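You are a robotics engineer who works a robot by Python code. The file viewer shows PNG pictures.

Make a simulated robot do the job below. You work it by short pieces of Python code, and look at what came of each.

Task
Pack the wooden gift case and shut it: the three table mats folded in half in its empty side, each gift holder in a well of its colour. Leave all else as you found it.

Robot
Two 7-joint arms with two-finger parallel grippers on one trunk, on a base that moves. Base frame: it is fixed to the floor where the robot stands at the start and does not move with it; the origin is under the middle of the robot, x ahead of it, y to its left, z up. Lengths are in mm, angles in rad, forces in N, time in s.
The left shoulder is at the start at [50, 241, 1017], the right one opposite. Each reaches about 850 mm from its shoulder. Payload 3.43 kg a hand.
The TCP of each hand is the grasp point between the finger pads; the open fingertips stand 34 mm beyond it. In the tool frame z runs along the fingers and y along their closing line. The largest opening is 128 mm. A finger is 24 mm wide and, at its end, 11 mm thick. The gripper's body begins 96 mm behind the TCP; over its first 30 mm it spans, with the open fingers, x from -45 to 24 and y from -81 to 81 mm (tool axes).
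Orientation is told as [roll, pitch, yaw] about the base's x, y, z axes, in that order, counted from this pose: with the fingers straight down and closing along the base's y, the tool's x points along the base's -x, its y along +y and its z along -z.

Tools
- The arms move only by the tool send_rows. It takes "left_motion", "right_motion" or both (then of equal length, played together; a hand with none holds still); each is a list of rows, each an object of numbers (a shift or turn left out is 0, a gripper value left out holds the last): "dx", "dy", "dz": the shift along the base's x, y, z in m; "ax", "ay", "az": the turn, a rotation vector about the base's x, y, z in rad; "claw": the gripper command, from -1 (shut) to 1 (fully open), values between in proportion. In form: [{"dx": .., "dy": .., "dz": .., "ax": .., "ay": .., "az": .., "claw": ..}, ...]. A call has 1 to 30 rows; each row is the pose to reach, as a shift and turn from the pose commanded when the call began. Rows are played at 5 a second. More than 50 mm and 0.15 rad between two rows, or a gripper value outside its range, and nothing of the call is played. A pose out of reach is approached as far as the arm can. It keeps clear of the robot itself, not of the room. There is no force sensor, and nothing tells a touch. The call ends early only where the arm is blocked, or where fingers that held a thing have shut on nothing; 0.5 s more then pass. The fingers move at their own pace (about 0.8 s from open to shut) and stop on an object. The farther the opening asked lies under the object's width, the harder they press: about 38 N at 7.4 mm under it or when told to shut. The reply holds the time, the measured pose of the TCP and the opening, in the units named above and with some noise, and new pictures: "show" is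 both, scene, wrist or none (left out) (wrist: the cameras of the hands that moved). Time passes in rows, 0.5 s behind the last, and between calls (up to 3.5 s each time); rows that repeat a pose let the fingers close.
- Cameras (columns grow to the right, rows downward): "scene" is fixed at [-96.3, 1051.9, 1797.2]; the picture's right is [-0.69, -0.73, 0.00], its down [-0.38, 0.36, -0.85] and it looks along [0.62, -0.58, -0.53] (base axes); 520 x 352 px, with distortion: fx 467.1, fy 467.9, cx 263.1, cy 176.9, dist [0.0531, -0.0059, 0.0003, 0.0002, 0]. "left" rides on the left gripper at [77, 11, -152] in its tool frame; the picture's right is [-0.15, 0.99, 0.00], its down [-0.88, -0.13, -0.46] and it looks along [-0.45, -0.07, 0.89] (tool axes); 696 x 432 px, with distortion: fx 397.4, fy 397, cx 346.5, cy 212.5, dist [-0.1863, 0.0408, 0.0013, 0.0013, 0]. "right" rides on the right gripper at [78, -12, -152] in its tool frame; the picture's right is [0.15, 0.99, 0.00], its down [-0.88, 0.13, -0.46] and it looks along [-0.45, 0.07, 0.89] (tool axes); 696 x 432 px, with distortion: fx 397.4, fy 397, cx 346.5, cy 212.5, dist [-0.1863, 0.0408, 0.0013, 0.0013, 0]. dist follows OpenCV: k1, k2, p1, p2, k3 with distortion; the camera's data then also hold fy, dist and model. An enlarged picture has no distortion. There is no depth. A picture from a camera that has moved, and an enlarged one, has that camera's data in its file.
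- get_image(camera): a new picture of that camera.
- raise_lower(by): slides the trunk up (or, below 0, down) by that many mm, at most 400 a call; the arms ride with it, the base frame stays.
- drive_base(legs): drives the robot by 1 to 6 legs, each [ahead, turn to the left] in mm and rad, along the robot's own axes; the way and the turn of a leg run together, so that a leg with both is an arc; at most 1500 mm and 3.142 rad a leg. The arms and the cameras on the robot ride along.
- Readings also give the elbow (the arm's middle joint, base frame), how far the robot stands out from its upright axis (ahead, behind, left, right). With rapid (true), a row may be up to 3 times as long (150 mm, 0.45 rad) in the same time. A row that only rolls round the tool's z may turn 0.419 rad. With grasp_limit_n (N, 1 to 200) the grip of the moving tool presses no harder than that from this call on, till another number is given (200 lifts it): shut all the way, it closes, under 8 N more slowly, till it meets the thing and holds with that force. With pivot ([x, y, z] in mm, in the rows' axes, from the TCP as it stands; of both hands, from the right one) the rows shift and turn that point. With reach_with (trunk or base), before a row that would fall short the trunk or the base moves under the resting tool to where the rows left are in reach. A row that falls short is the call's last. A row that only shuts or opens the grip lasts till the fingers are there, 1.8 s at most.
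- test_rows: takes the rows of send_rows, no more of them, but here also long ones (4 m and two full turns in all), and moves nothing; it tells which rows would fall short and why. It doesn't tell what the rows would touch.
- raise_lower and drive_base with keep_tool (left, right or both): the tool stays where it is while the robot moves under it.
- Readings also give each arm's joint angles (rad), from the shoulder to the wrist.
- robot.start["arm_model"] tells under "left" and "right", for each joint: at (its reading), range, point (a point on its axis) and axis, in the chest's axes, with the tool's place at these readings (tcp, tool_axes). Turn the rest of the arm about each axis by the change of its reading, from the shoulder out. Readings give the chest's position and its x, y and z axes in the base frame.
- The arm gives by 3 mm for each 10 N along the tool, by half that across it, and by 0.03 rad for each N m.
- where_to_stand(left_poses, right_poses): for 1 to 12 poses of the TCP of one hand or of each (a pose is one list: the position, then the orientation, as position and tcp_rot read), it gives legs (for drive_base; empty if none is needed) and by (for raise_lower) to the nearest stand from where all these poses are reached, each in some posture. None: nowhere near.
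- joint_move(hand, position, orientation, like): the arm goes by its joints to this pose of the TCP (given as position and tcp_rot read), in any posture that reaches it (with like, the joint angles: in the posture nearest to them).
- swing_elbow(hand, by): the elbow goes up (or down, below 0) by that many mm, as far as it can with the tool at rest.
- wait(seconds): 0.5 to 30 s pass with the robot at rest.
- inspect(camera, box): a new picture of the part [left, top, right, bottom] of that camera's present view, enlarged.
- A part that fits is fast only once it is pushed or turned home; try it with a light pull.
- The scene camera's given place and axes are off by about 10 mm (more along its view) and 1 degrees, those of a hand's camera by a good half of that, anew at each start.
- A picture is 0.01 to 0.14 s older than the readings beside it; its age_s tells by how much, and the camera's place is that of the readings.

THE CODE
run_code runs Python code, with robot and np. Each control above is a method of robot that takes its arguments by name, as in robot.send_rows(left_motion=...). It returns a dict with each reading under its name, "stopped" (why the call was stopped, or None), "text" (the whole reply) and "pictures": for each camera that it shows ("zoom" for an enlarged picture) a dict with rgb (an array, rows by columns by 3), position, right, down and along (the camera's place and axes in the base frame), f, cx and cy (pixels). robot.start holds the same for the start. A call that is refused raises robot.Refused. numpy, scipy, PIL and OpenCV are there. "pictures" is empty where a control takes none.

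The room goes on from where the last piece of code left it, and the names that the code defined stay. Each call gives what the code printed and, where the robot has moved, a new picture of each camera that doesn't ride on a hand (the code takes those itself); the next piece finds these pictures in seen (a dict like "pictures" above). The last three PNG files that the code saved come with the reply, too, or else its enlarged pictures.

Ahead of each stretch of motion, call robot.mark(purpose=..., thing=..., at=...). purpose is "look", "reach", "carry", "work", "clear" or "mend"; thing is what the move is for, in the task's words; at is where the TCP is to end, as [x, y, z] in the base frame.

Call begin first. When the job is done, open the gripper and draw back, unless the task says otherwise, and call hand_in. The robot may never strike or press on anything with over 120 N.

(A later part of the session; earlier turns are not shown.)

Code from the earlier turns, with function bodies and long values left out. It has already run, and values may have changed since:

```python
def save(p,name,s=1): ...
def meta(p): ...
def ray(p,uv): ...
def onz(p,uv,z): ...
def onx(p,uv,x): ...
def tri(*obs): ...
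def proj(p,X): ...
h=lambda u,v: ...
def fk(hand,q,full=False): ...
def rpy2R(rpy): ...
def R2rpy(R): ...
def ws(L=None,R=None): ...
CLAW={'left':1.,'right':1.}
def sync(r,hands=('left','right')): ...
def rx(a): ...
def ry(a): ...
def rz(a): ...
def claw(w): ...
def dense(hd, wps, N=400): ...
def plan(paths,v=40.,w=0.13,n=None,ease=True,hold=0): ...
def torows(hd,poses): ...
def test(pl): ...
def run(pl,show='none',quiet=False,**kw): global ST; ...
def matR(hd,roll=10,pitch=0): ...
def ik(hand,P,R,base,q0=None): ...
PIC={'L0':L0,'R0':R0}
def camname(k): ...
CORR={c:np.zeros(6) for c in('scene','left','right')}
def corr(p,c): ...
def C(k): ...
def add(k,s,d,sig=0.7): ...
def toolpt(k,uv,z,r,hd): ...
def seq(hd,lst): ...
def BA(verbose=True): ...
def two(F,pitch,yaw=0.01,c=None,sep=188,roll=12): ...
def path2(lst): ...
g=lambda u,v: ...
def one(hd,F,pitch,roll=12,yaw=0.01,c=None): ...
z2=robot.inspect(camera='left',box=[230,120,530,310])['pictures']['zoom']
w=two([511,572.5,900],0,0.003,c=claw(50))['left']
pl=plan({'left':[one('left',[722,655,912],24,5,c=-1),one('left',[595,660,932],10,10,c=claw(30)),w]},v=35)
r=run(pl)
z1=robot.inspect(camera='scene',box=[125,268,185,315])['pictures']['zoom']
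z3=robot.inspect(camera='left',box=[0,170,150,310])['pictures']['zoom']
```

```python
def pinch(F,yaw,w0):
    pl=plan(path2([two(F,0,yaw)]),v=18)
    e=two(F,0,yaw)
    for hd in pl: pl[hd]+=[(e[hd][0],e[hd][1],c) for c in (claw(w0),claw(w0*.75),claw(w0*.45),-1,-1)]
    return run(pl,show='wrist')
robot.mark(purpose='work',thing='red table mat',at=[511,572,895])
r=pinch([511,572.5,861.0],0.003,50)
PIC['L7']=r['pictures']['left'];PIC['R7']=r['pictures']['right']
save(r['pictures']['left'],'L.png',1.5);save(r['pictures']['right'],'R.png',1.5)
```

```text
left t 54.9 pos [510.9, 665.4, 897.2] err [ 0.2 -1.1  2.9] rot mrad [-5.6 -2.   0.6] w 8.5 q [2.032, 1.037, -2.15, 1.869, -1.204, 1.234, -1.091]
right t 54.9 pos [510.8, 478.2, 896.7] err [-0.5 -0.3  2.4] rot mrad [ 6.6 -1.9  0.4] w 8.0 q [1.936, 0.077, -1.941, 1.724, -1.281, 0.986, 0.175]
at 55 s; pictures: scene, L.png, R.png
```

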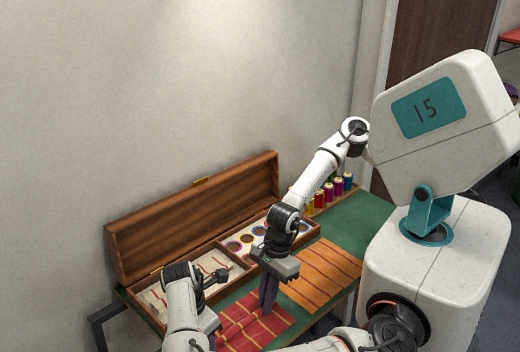

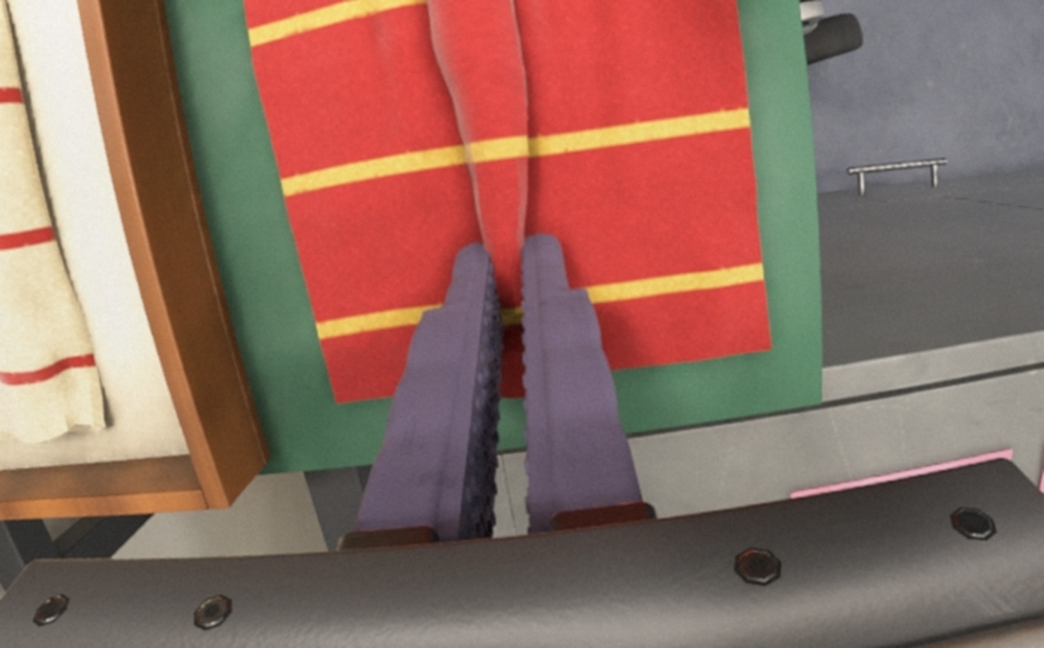

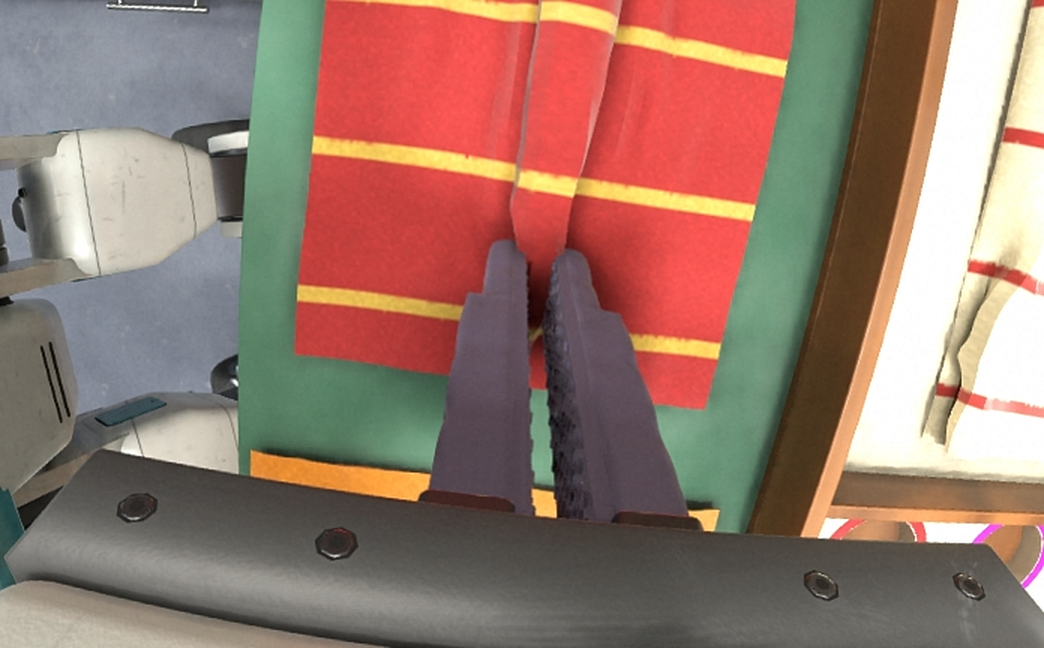

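```python
print('left',[onz(C('L7'),g(*q),862) for q in [(250,38),(283,187),(749,117),(318,330),(763,271),(336,403),(772,348)]])
print('right',[onz(C('R7'),g(*q),862) for q in [(786,69),(313,145),(753,213),(297,294),(718,351),(295,353),(707,408)]])
q=robot.get_image(camera='left');print(q['text'][:400])
z2=robot.inspect(camera='left',box=[250,60,420,290])['pictures']['zoom'];save(z2,'b.png',1.5)
z1=robot.inspect(camera='scene',box=[215,280,295,345])['pictures']['zoom'];save(z1,'a.png',2)
```

```text
left [array([583.7, 569.9, 862. ]), array([581.6, 619.6, 862. ]), array([430.4, 619.3, 862. ]), array([580.1, 669.1, 862. ]), array([429.3, 669.2, 862. ]), array([580. , 696.4, 862. ]), array([427.2, 696.3, 862. ])]
right [array([584.3, 569.5, 862. ]), array([433.2, 519. , 862. ]), array([582.7, 519.5, 862. ]), array([432. , 468.3, 862. ]), array([581.7, 469.2, 862. ]), array([432.5, 446.8, 862. ]), array([583., 447., 862.])]
taken
at 55 s; pictures: b.png, a.png
```

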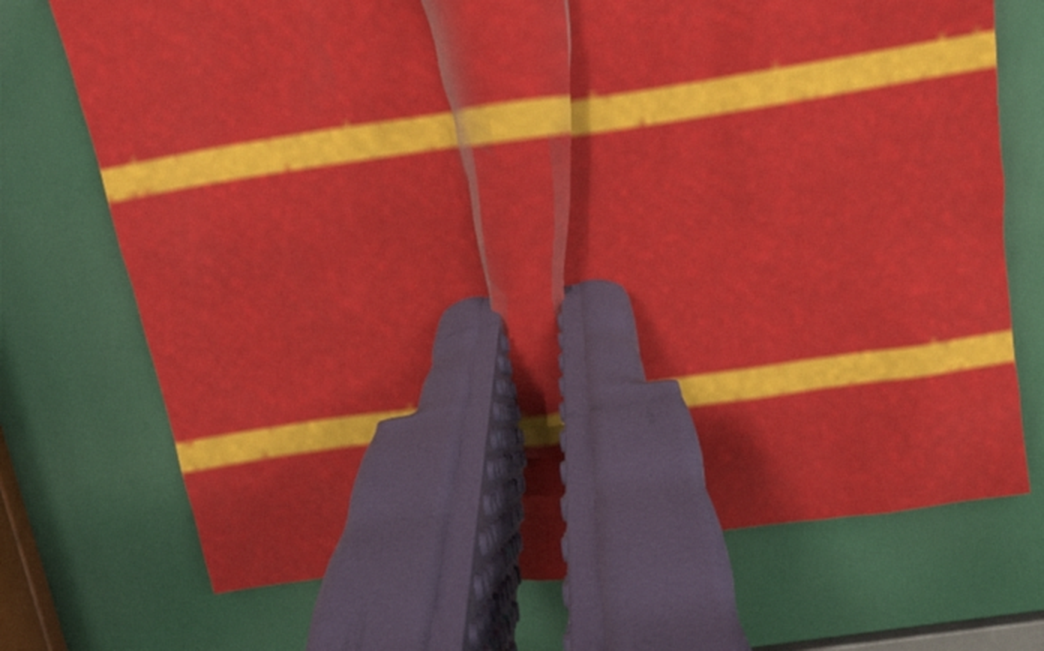

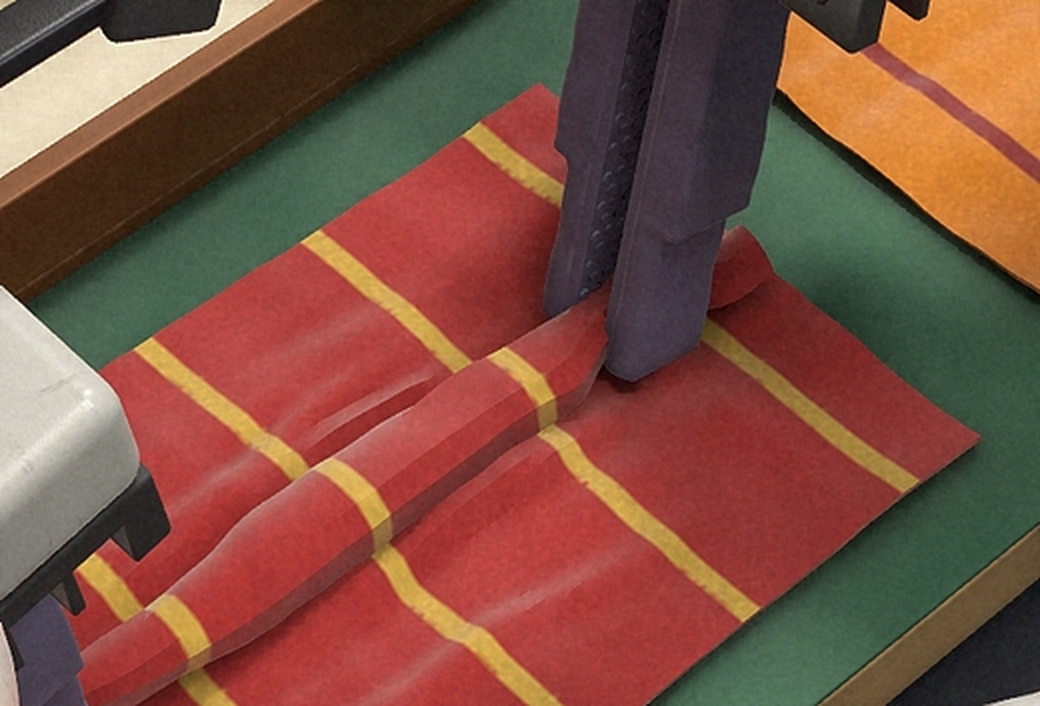

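```python
robot.mark(purpose='carry',thing='red table mat',at=[742,570,1000])
pl=plan(path2([two([512,572.5,900],0,0.003),two([535,572,975],4,0.005),two([650,571,1005],14),two([756,570.5,972],24)]),v=30,w=.09)
print(len(pl['left']),test(pl))
r=run(pl,show='wrist')
a,b=r['pictures']['left'],r['pictures']['right']
save(a,'L.png',1.5);save(b,'R.png',1.5)
z=robot.inspect(camera='scene',box=[120,215,260,320])['pictures']['zoom'];save(z,'b.png',2)
```

```text
13 every row is in reach
left t 58.0 pos [741.6, 663.9, 1002.4] err [ 0.1 -0.5  0. ] rot mrad [ 1.  -0.9 -5.4] w 8.5 q [1.946, 0.625, -1.96, 1.18, -1.131, 1.086, -1.36]
right t 58.0 pos [743.3, 476.4, 1002.4] err [-0.1  0.   0. ] rot mrad [-1.2  1.   3.8] w 8.0 q [1.976, 0.059, -1.932, 1.175, -1.403, 1.107, -0.307]
at 59 s; pictures: scene, L.png, R.png, b.png
```

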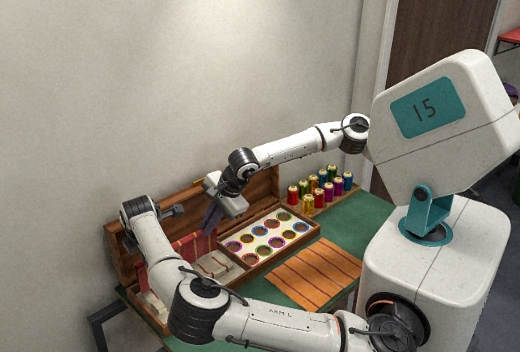

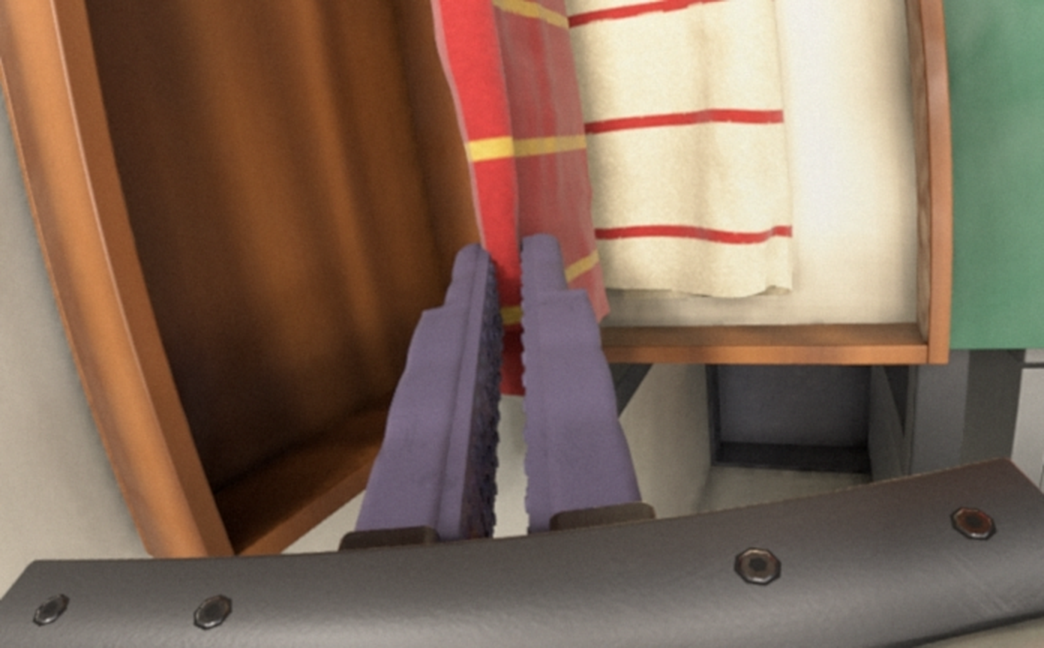

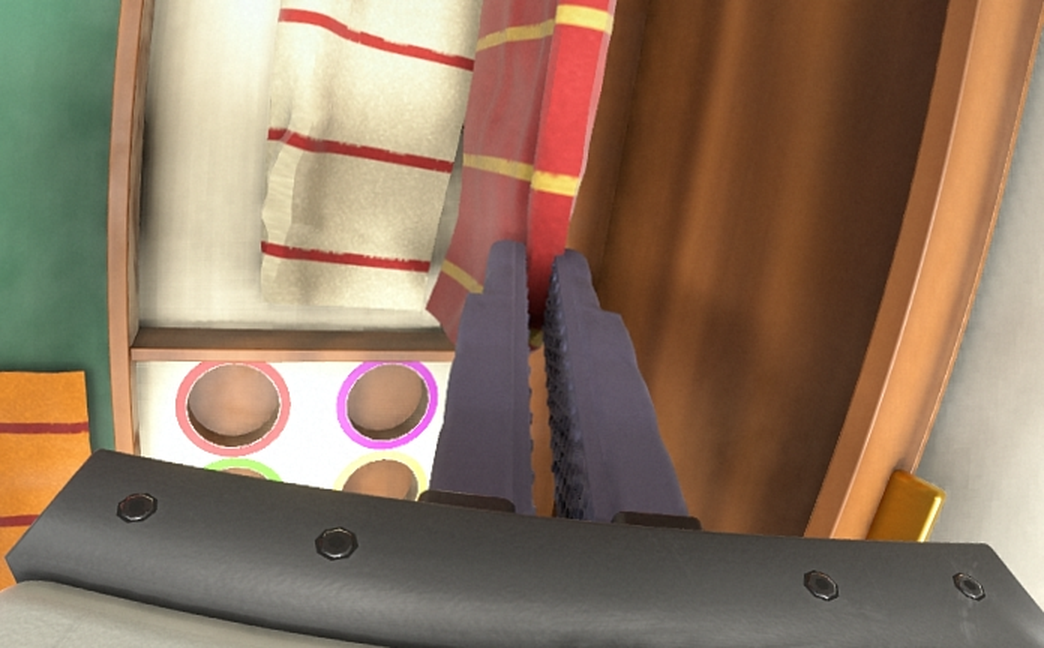

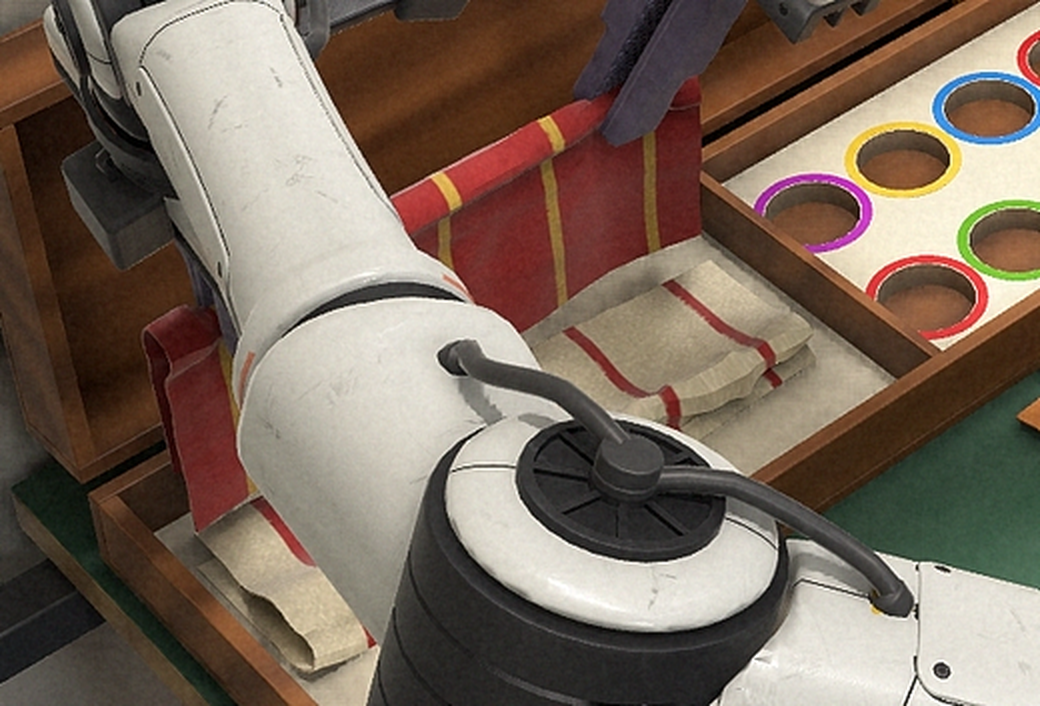

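```python
sc=corr(z,CORR['scene']);la=corr(a,CORR['left']);ra=corr(b,CORR['right'])
print(tri((la,g(609,314)),(sc,h(197,532))),tri((ra,g(426,308)),(sc,h(701,234))))
o,d=ray(sc,h(180,472));print(o+d*(696-o[1])/d[1])
robot.mark(purpose='carry',thing='red table mat',at=[660,570,912])
pl=plan(path2([two([746,570.5,950],27),two([712,570.5,915],33),two([679,570.5,886],38)]),v=16,w=.06)
r=run(pl,show='wrist')
a,b=r['pictures']['left'],r['pictures']['right']
save(a,'L.png',1.5);save(b,'R.png',1.5)
z=robot.inspect(camera='scene',box=[120,235,260,335])['pictures']['zoom'];save(z,'b.png',2)
```

```text
(array([752.4, 695.5, 885.5]), [2.4, 2.4]) (array([749.6, 449.2, 890. ]), [0.3, 0.3])
[751.4 696.  917.1]
left t 61.1 pos [657.8, 663.6, 912.1] err [ 0.2 -0.7 -0.1] rot mrad [ 2.8  1.6 -2. ] w 8.2 q [1.923, 1.016, -2.124, 1.854, -1.716, 0.623, -0.922]
right t 61.1 pos [659.3, 476.1, 911.7] err [-0.2 -0.2 -0.5] rot mrad [2.8 4.4 2.3] w 8.0 q [2.033, -0.016, -2.161, 1.71, -1.948, 0.962, 0.496]
at 61 s; pictures: scene, L.png, R.png, b.png
```

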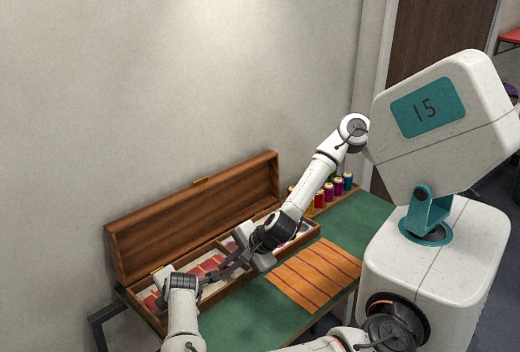

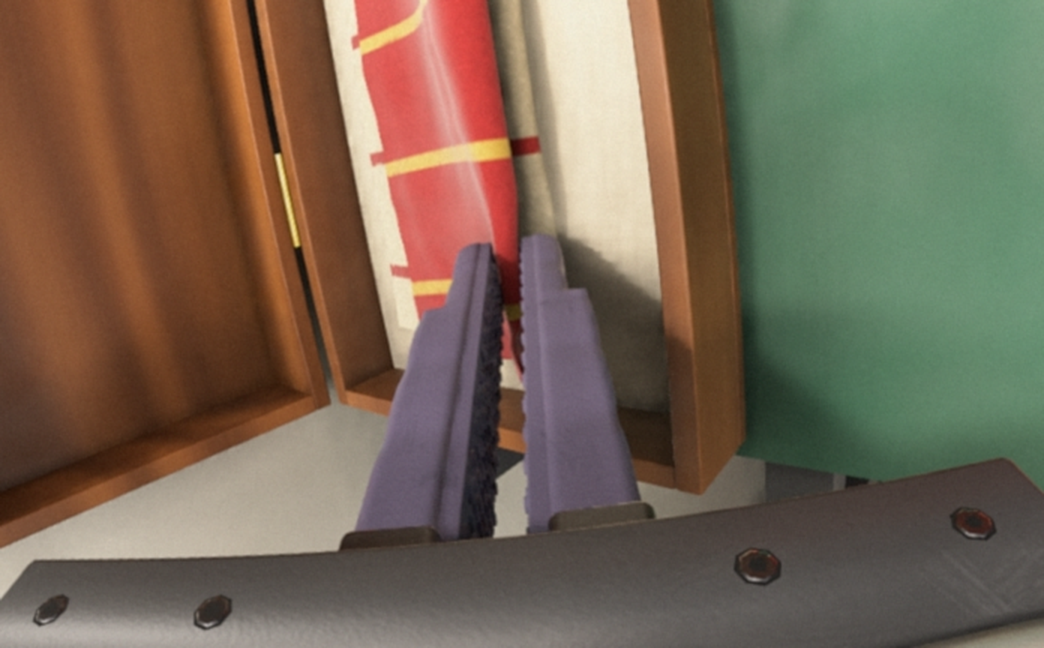

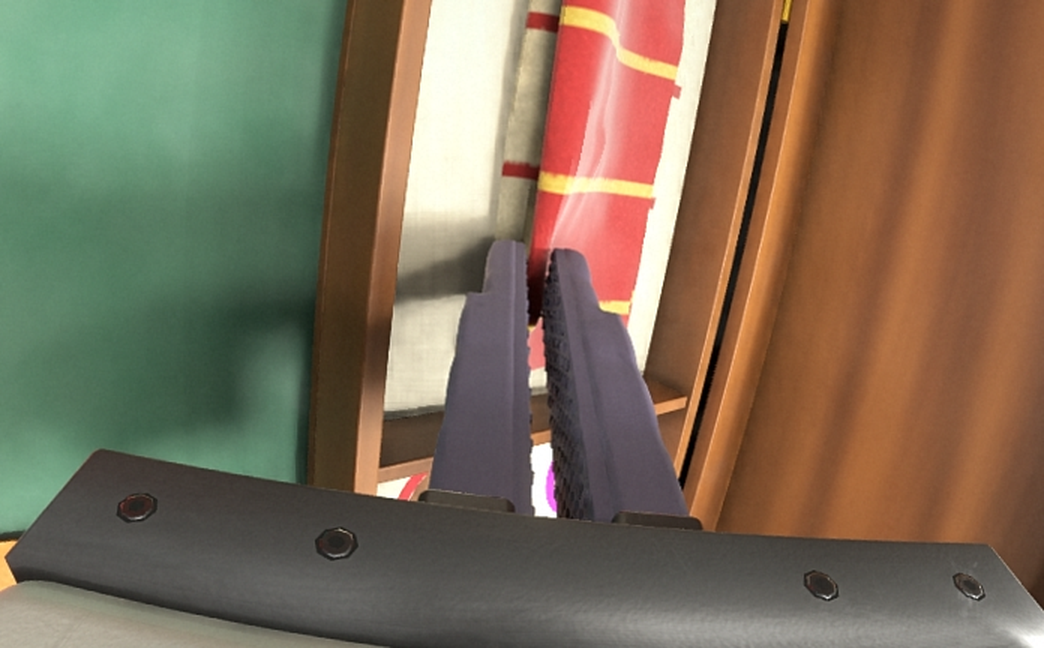

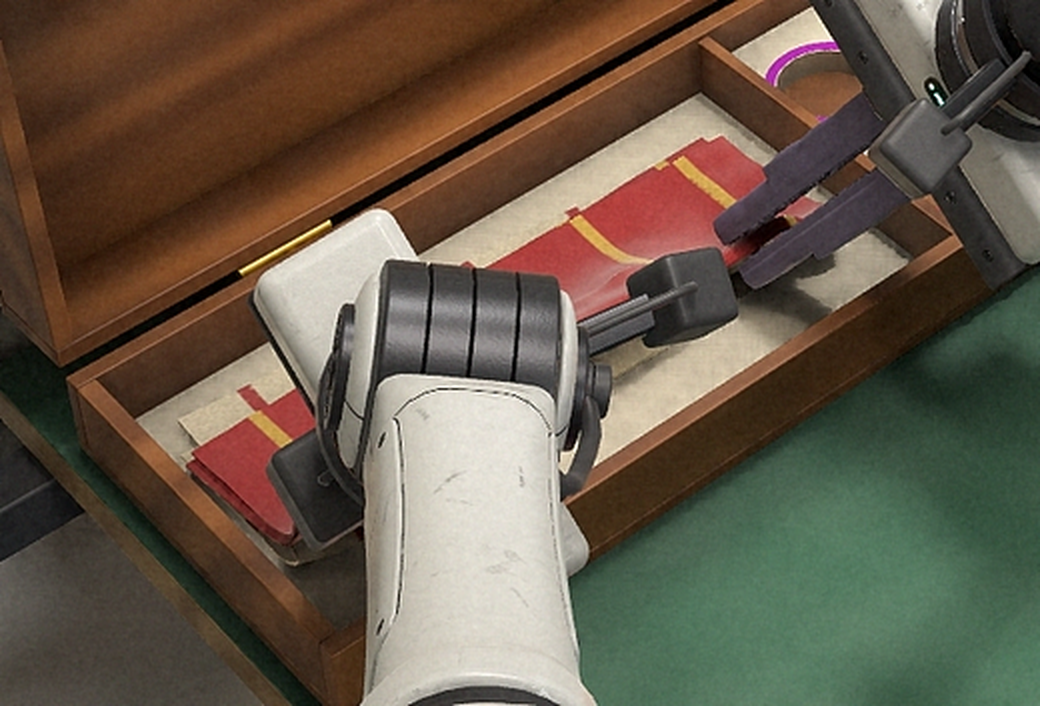

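```python
robot.mark(purpose='clear',thing='red table mat',at=[632,570,947])
w=two([679,570.5,886],38,c=claw(22));CLAW.update(left=claw(22),right=claw(22))
pl=plan(path2([two([653,570.5,921],37,c=claw(24))]),v=14)
pl={hd:[w[hd]]*2+pl[hd] for hd in pl}
r=run(pl)
robot.mark(purpose='reach',thing='orange table mat',at=[513,283,897])
pl=plan(path2([two([580,520,950],20,c=claw(40)),two([520,350,935],4,0.005,c=claw(52)),two([513.3,282.7,900],0,0.003,c=claw(54))]),v=40,w=.11)
print(len(pl['left']),test(pl))
```

```text
left t 63.5 pos [631.9, 664.0, 947.5] err [-0.1 -0.3 -0.1] rot mrad [ 2.4 -3.8  1. ] w 22.2 q [2.011, 1.101, -2.091, 1.951, -1.663, 0.738, -0.941]
right t 63.5 pos [634.0, 476.0, 947.4] err [ 0.1 -0.3 -0.2] rot mrad [ 2.4 -1.2  0.3] w 25.0 q [2.112, 0.005, -2.084, 1.78, -1.859, 1.021, 0.478]
11 every row is in reach
at 64 s; pictures: scene
```

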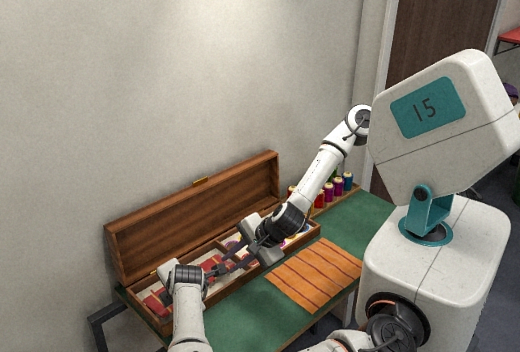

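```python
r=run(pl,show='wrist')
a,b=r['pictures']['left'],r['pictures']['right'];PIC['L8']=a;PIC['R8']=b
save(a,'L.png',1.5);save(b,'R.png',1.5)
z=robot.inspect(camera='scene',box=[125,235,260,335])['pictures']['zoom'];save(z,'b.png',2)
```

```text
left t 66.3 pos [512.7, 376.1, 933.3] err [-0.3 -0.6  0. ] rot mrad [ 1.4 -2.   0.6] w 53.2 q [2.03, 0.291, -1.934, 1.885, -1.127, 1.049, -0.361]
right t 66.3 pos [513.2, 188.3, 933.3] err [-0.4 -0.4  0. ] rot mrad [-0.5  3.9  1.6] w 54.5 q [2.182, 1.121, -2.093, 2.353, -1.312, 1.216, -0.225]
at 66 s; pictures: scene, L.png, R.png, b.png
```

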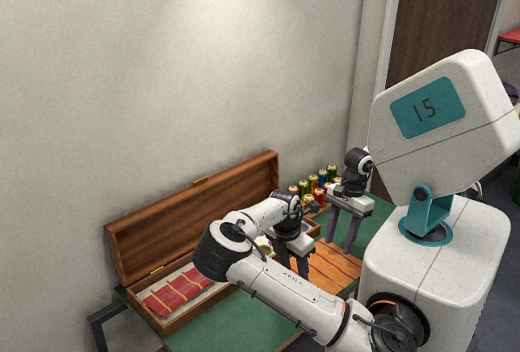

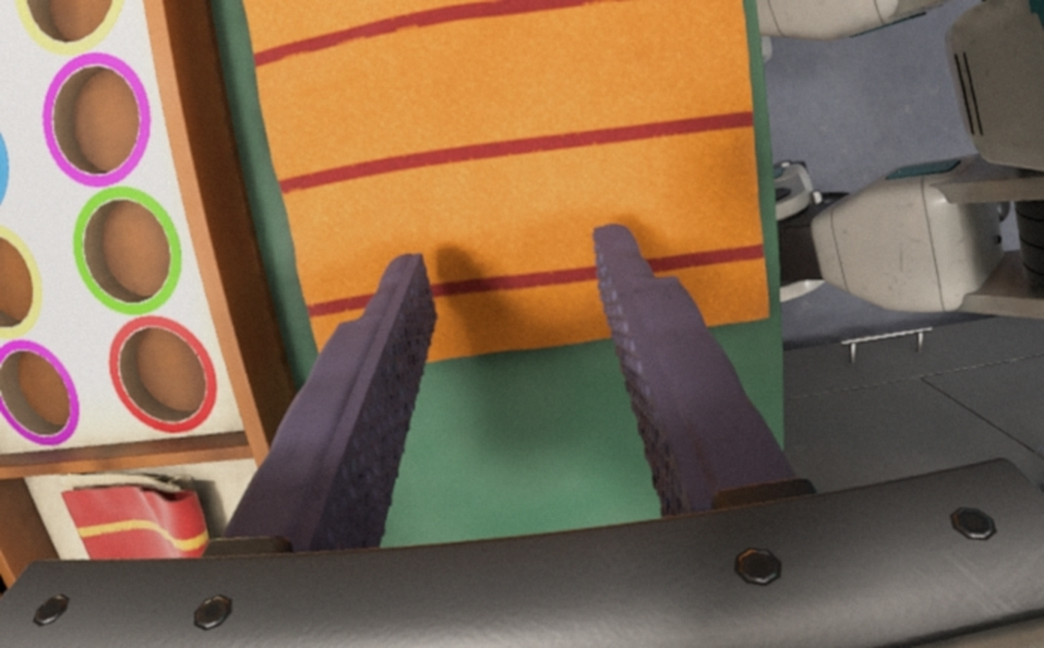

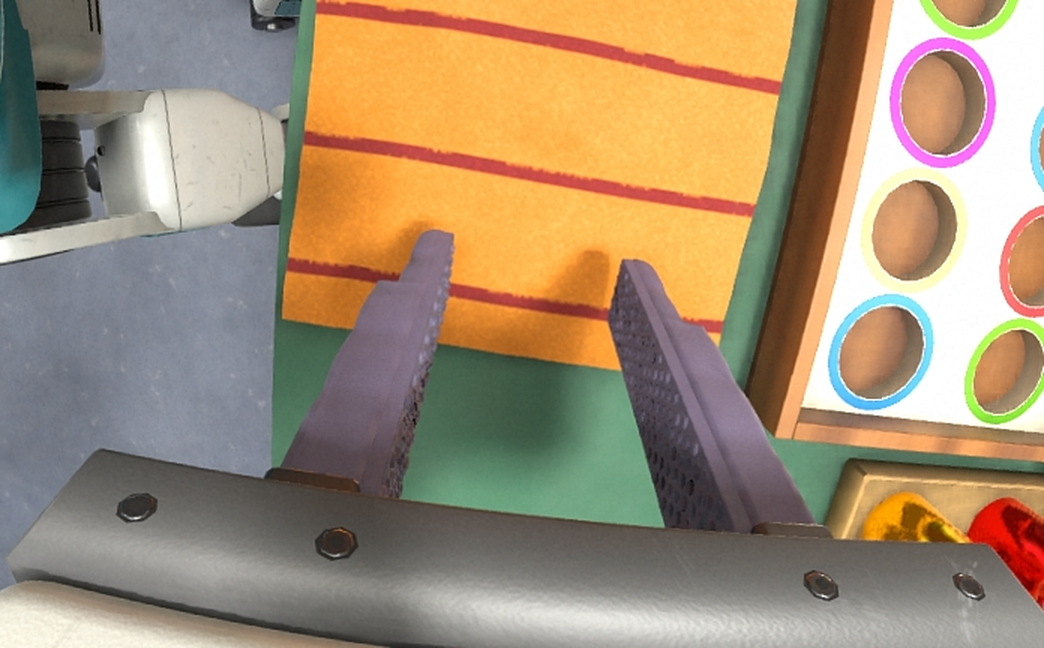

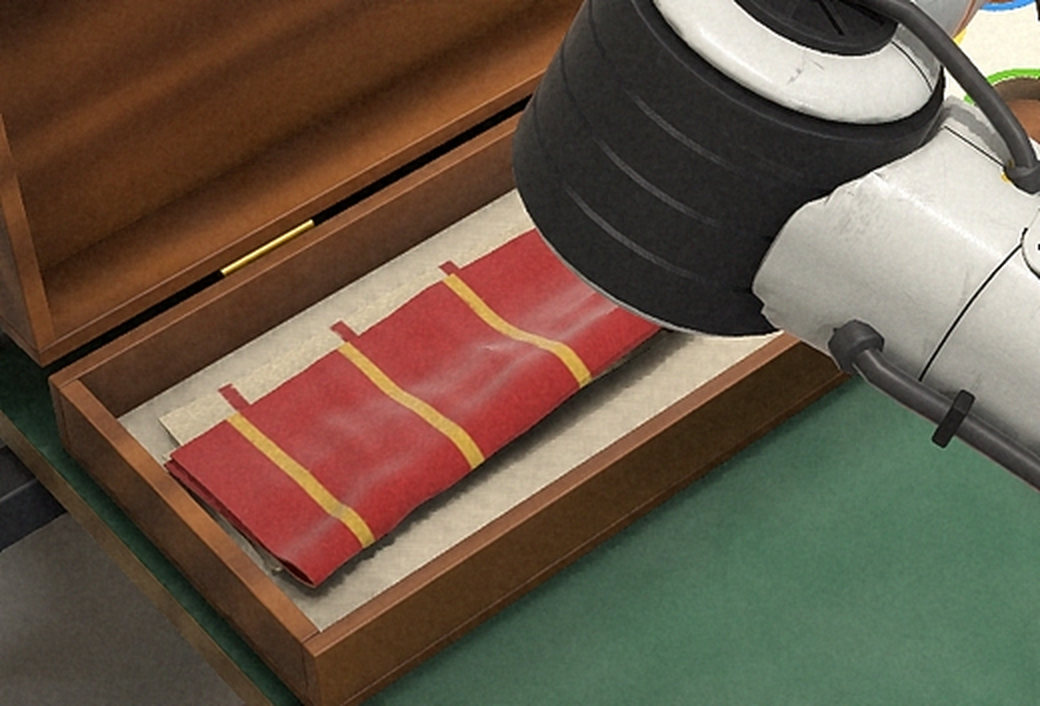

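```python
PIC['R8z']=robot.inspect(camera='right',box=[540,0,696,300])['pictures']['zoom']
PIC['L8z']=robot.inspect(camera='left',box=[0,0,170,310])['pictures']['zoom']
Lp=[onz(C('L8'),g(*q),864) for q in [(280,187),(752,119),(310,311),(763,251),(769,317)]]
Rp=[onz(C('R8'),g(*q),864) for q in [(303,138),(752,210),(287,264),(722,327),(282,319)]]
print(Lp,Rp)
xm=(Lp[2][0]+Lp[3][0]+Rp[2][0]+Rp[3][0])/4;print(xm)
robot.mark(purpose='work',thing='orange table mat',at=[513,283,897])
r=pinch([xm+5,282.7,862.5],0.003,54)
PIC['L9']=r['pictures']['left'];PIC['R9']=r['pictures']['right']
save(r['pictures']['left'],'L.png',1.5);save(r['pictures']['right'],'R.png',1.5)
z=robot.inspect(camera='scene',box=[255,225,375,325])['pictures']['zoom'];save(z,'b.png',2)
```

```text
[array([599.5, 329.7, 864. ]), array([419.2, 330.3, 864. ]), array([598.3, 380. , 864. ]), array([418.4, 380.4, 864. ]), array([417.1, 407.2, 864. ])] [array([420.1, 230.2, 864. ]), array([599.1, 229.9, 864. ]), array([417.9, 180. , 864. ]), array([598. , 180.3, 864. ]), array([417.2, 156.8, 864. ])]
508.13197316897447
left t 74.8 pos [512.2, 375.9, 897.3] err [-0.6 -0.8  1.5] rot mrad [-1.6  1.9  1.8] w 2.2 q [1.967, 0.276, -1.984, 1.89, -1.203, 0.983, -0.339]
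right t 74.8 pos [512.7, 188.8, 896.8] err [-0.7  0.1  1. ] rot mrad [-0.4 -2.9 -1.8] w 8.0 q [2.086, 1.114, -2.136, 2.37, -1.447, 1.141, -0.187]
at 75 s; pictures: scene, L.png, R.png, b.png
```

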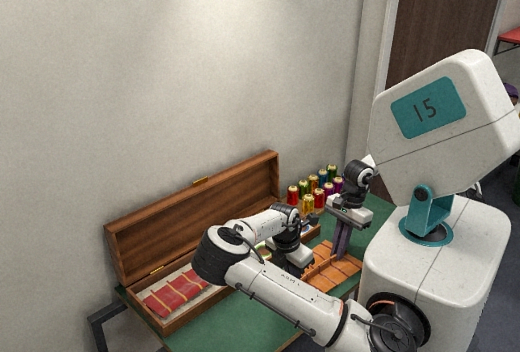

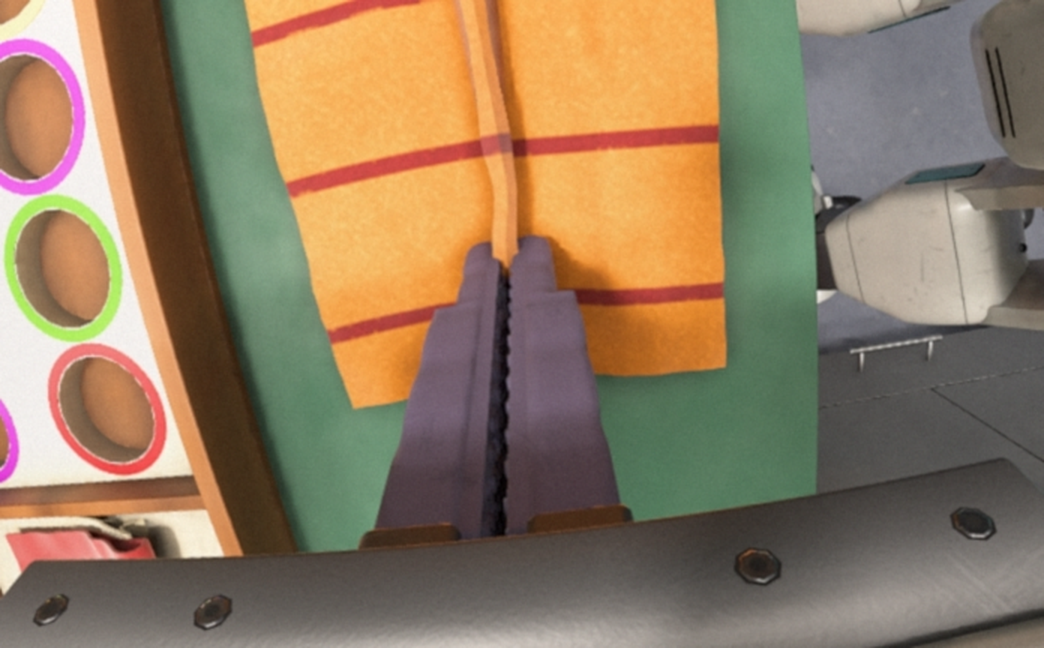

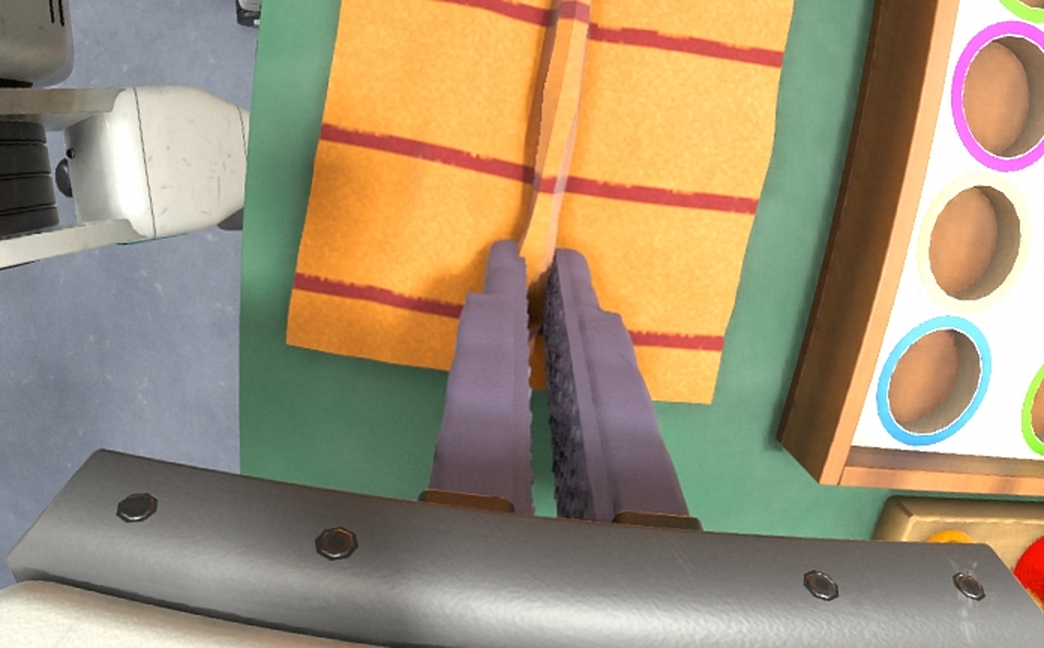

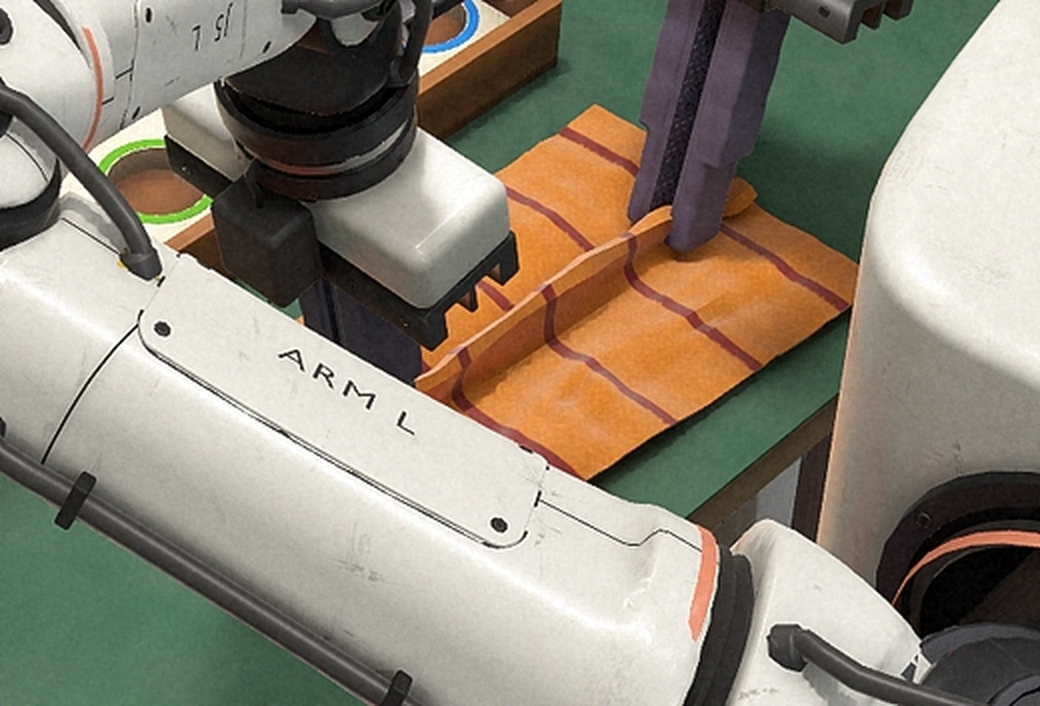

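```python
print('left',[onz(C('L9'),g(*q),863.5) for q in [(288,189),(718,133),(330,336),(723,290)]])
print('right',[onz(C('R9'),g(*q),863.5) for q in [(322,131),(756,207),(295,281),(723,343)]])
robot.mark(purpose='carry',thing='orange table mat',at=[750,570,1010])
pl=plan(path2([two([514,283,900],0,0.003),two([530,315,975],3,0.005),two([640,490,1008],12),two([764,570.5,982],24)]),v=34,w=.09)
print(len(pl['left']),test(pl))
r=run(pl,show='wrist')
a,b=r['pictures']['left'],r['pictures']['right']
save(a,'L.png',1.5);save(b,'R.png',1.5)
z=robot.inspect(camera='scene',box=[120,215,260,320])['pictures']['zoom'];save(z,'b.png',2)
```

```text
left [array([580.6, 331.5, 863.5]), array([442.6, 333.9, 863.5]), array([577. , 382.3, 863.5]), array([444.8, 384.2, 863.5])]
right [array([438.3, 234.2, 863.5]), array([584.8, 231.8, 863.5]), array([433.5, 183.6, 863.5]), array([584.2, 182.7, 863.5])]
16 every row is in reach
left t 78.5 pos [750.1, 663.8, 1012.2] err [ 0.6 -0.6 -0.2] rot mrad [-0.7  3.2  3.8] w 2.2 q [1.894, 0.604, -1.845, 1.115, -1.197, 1.159, -1.354]
right t 78.5 pos [751.9, 476.0, 1012.5] err [ 0.5 -0.4  0.1] rot mrad [-3.6  4.7 -1.5] w 8.0 q [1.993, 0.04, -1.95, 1.115, -1.353, 1.117, -0.356]
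at 79 s; pictures: scene, L.png, R.png, b.png
```

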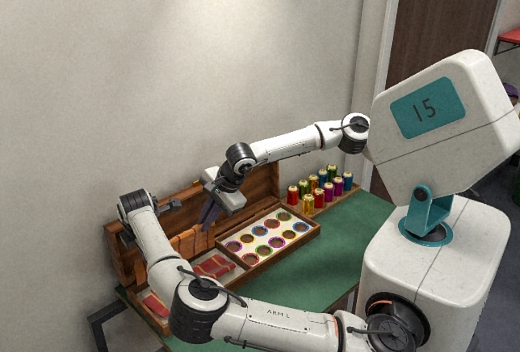

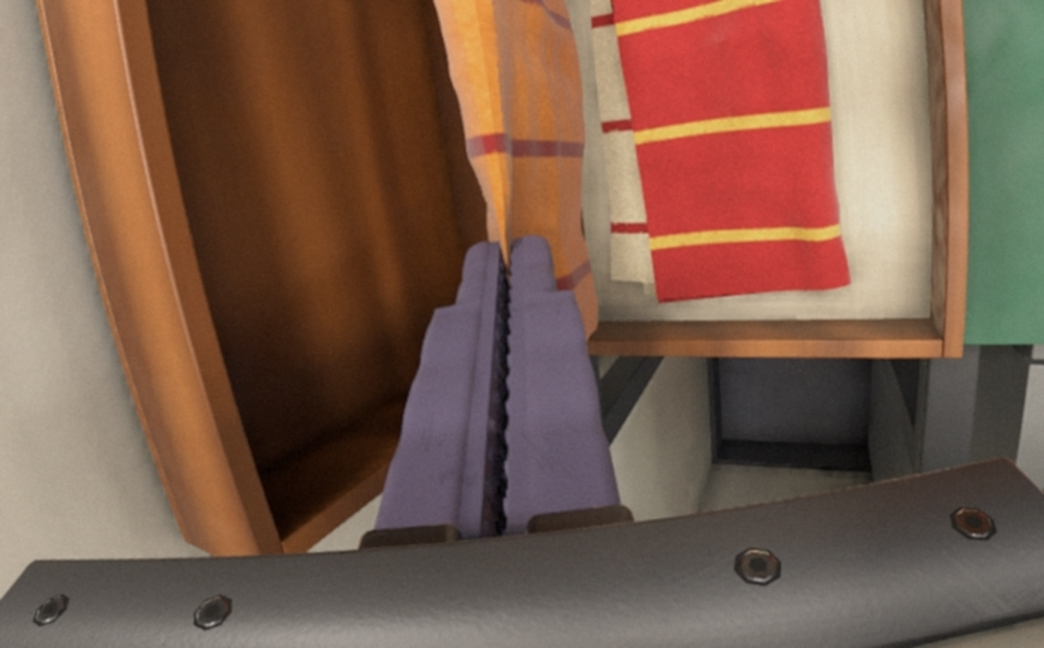

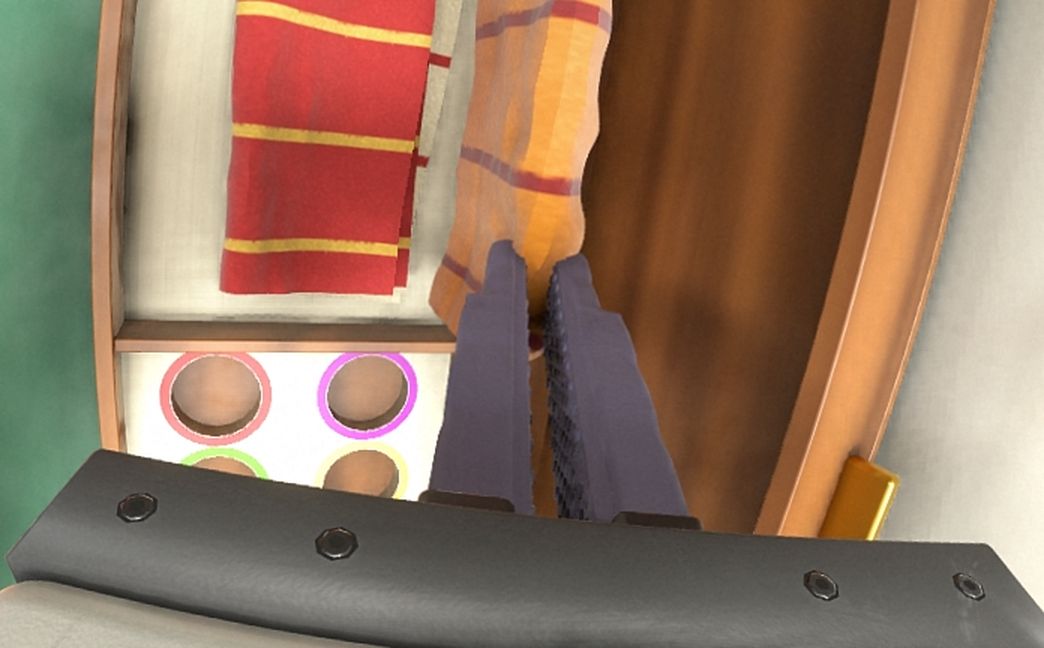

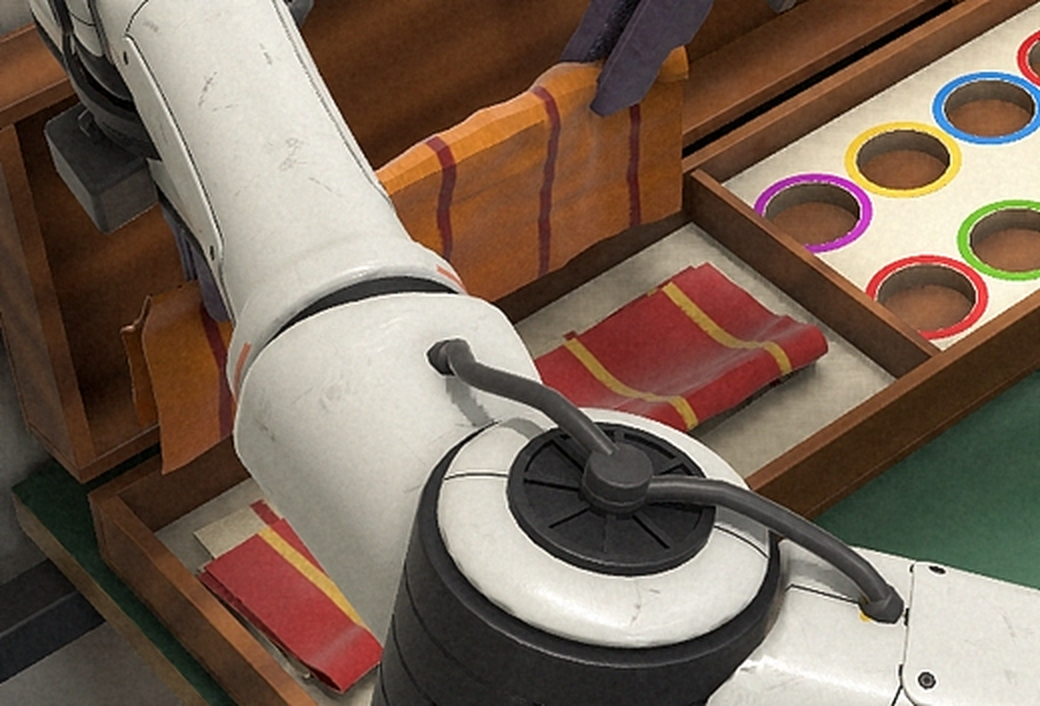

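```python
PIC['R10']=b
sc=corr(z,CORR['scene']);la=corr(a,CORR['left']);ra=corr(b,CORR['right'])
print(tri((la,g(598,327)),(sc,h(162,474))),tri((ra,g(429,300)),(sc,h(683,210))))
o,d=ray(sc,h(140,425));print(o+d*(696-o[1])/d[1])
print('red crest',tri((la,g(850,284)),(sc,h(343,693))),tri((ra,g(221,291)),(sc,h(829,349))))
robot.mark(purpose='carry',thing='orange table mat',at=[668,570,921])
pl=plan(path2([two([752,570.5,955],27),two([719,570.5,922],34),two([690,570.5,895],42)]),v=16,w=.06)
r=run(pl,show='wrist')
a,b=r['pictures']['left'],r['pictures']['right']
save(a,'L.png',1.5);save(b,'R.png',1.5)
z=robot.inspect(camera='scene',box=[120,235,260,335])['pictures']['zoom'];save(z,'b.png',2)
```

```text
(array([762.8, 698.6, 909.6]), [0.3, 0.3]) (array([758.8, 451.7, 898.9]), [0.1, 0.1])
[779.8 696.  921. ]
red crest (array([656.8, 691. , 871.1]), [0.2, 0.2]) (array([667.5, 447.3, 879.3]), [0.5, 0.5])
left t 82.0 pos [666.6, 663.2, 919.3] err [-0.2 -1.1 -0.4] rot mrad [0.4 2.  2.2] w 2.2 q [1.848, 1.045, -2.037, 1.868, -1.831, 0.606, -0.869]
right t 82.0 pos [668.7, 475.7, 920.1] err [ 0.  -0.6  0.4] rot mrad [-1.2  6.9 -0.4] w 8.0 q [2.082, -0.056, -2.215, 1.716, -1.984, 0.942, 0.562]
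at 82 s; pictures: scene, L.png, R.png, b.png
```

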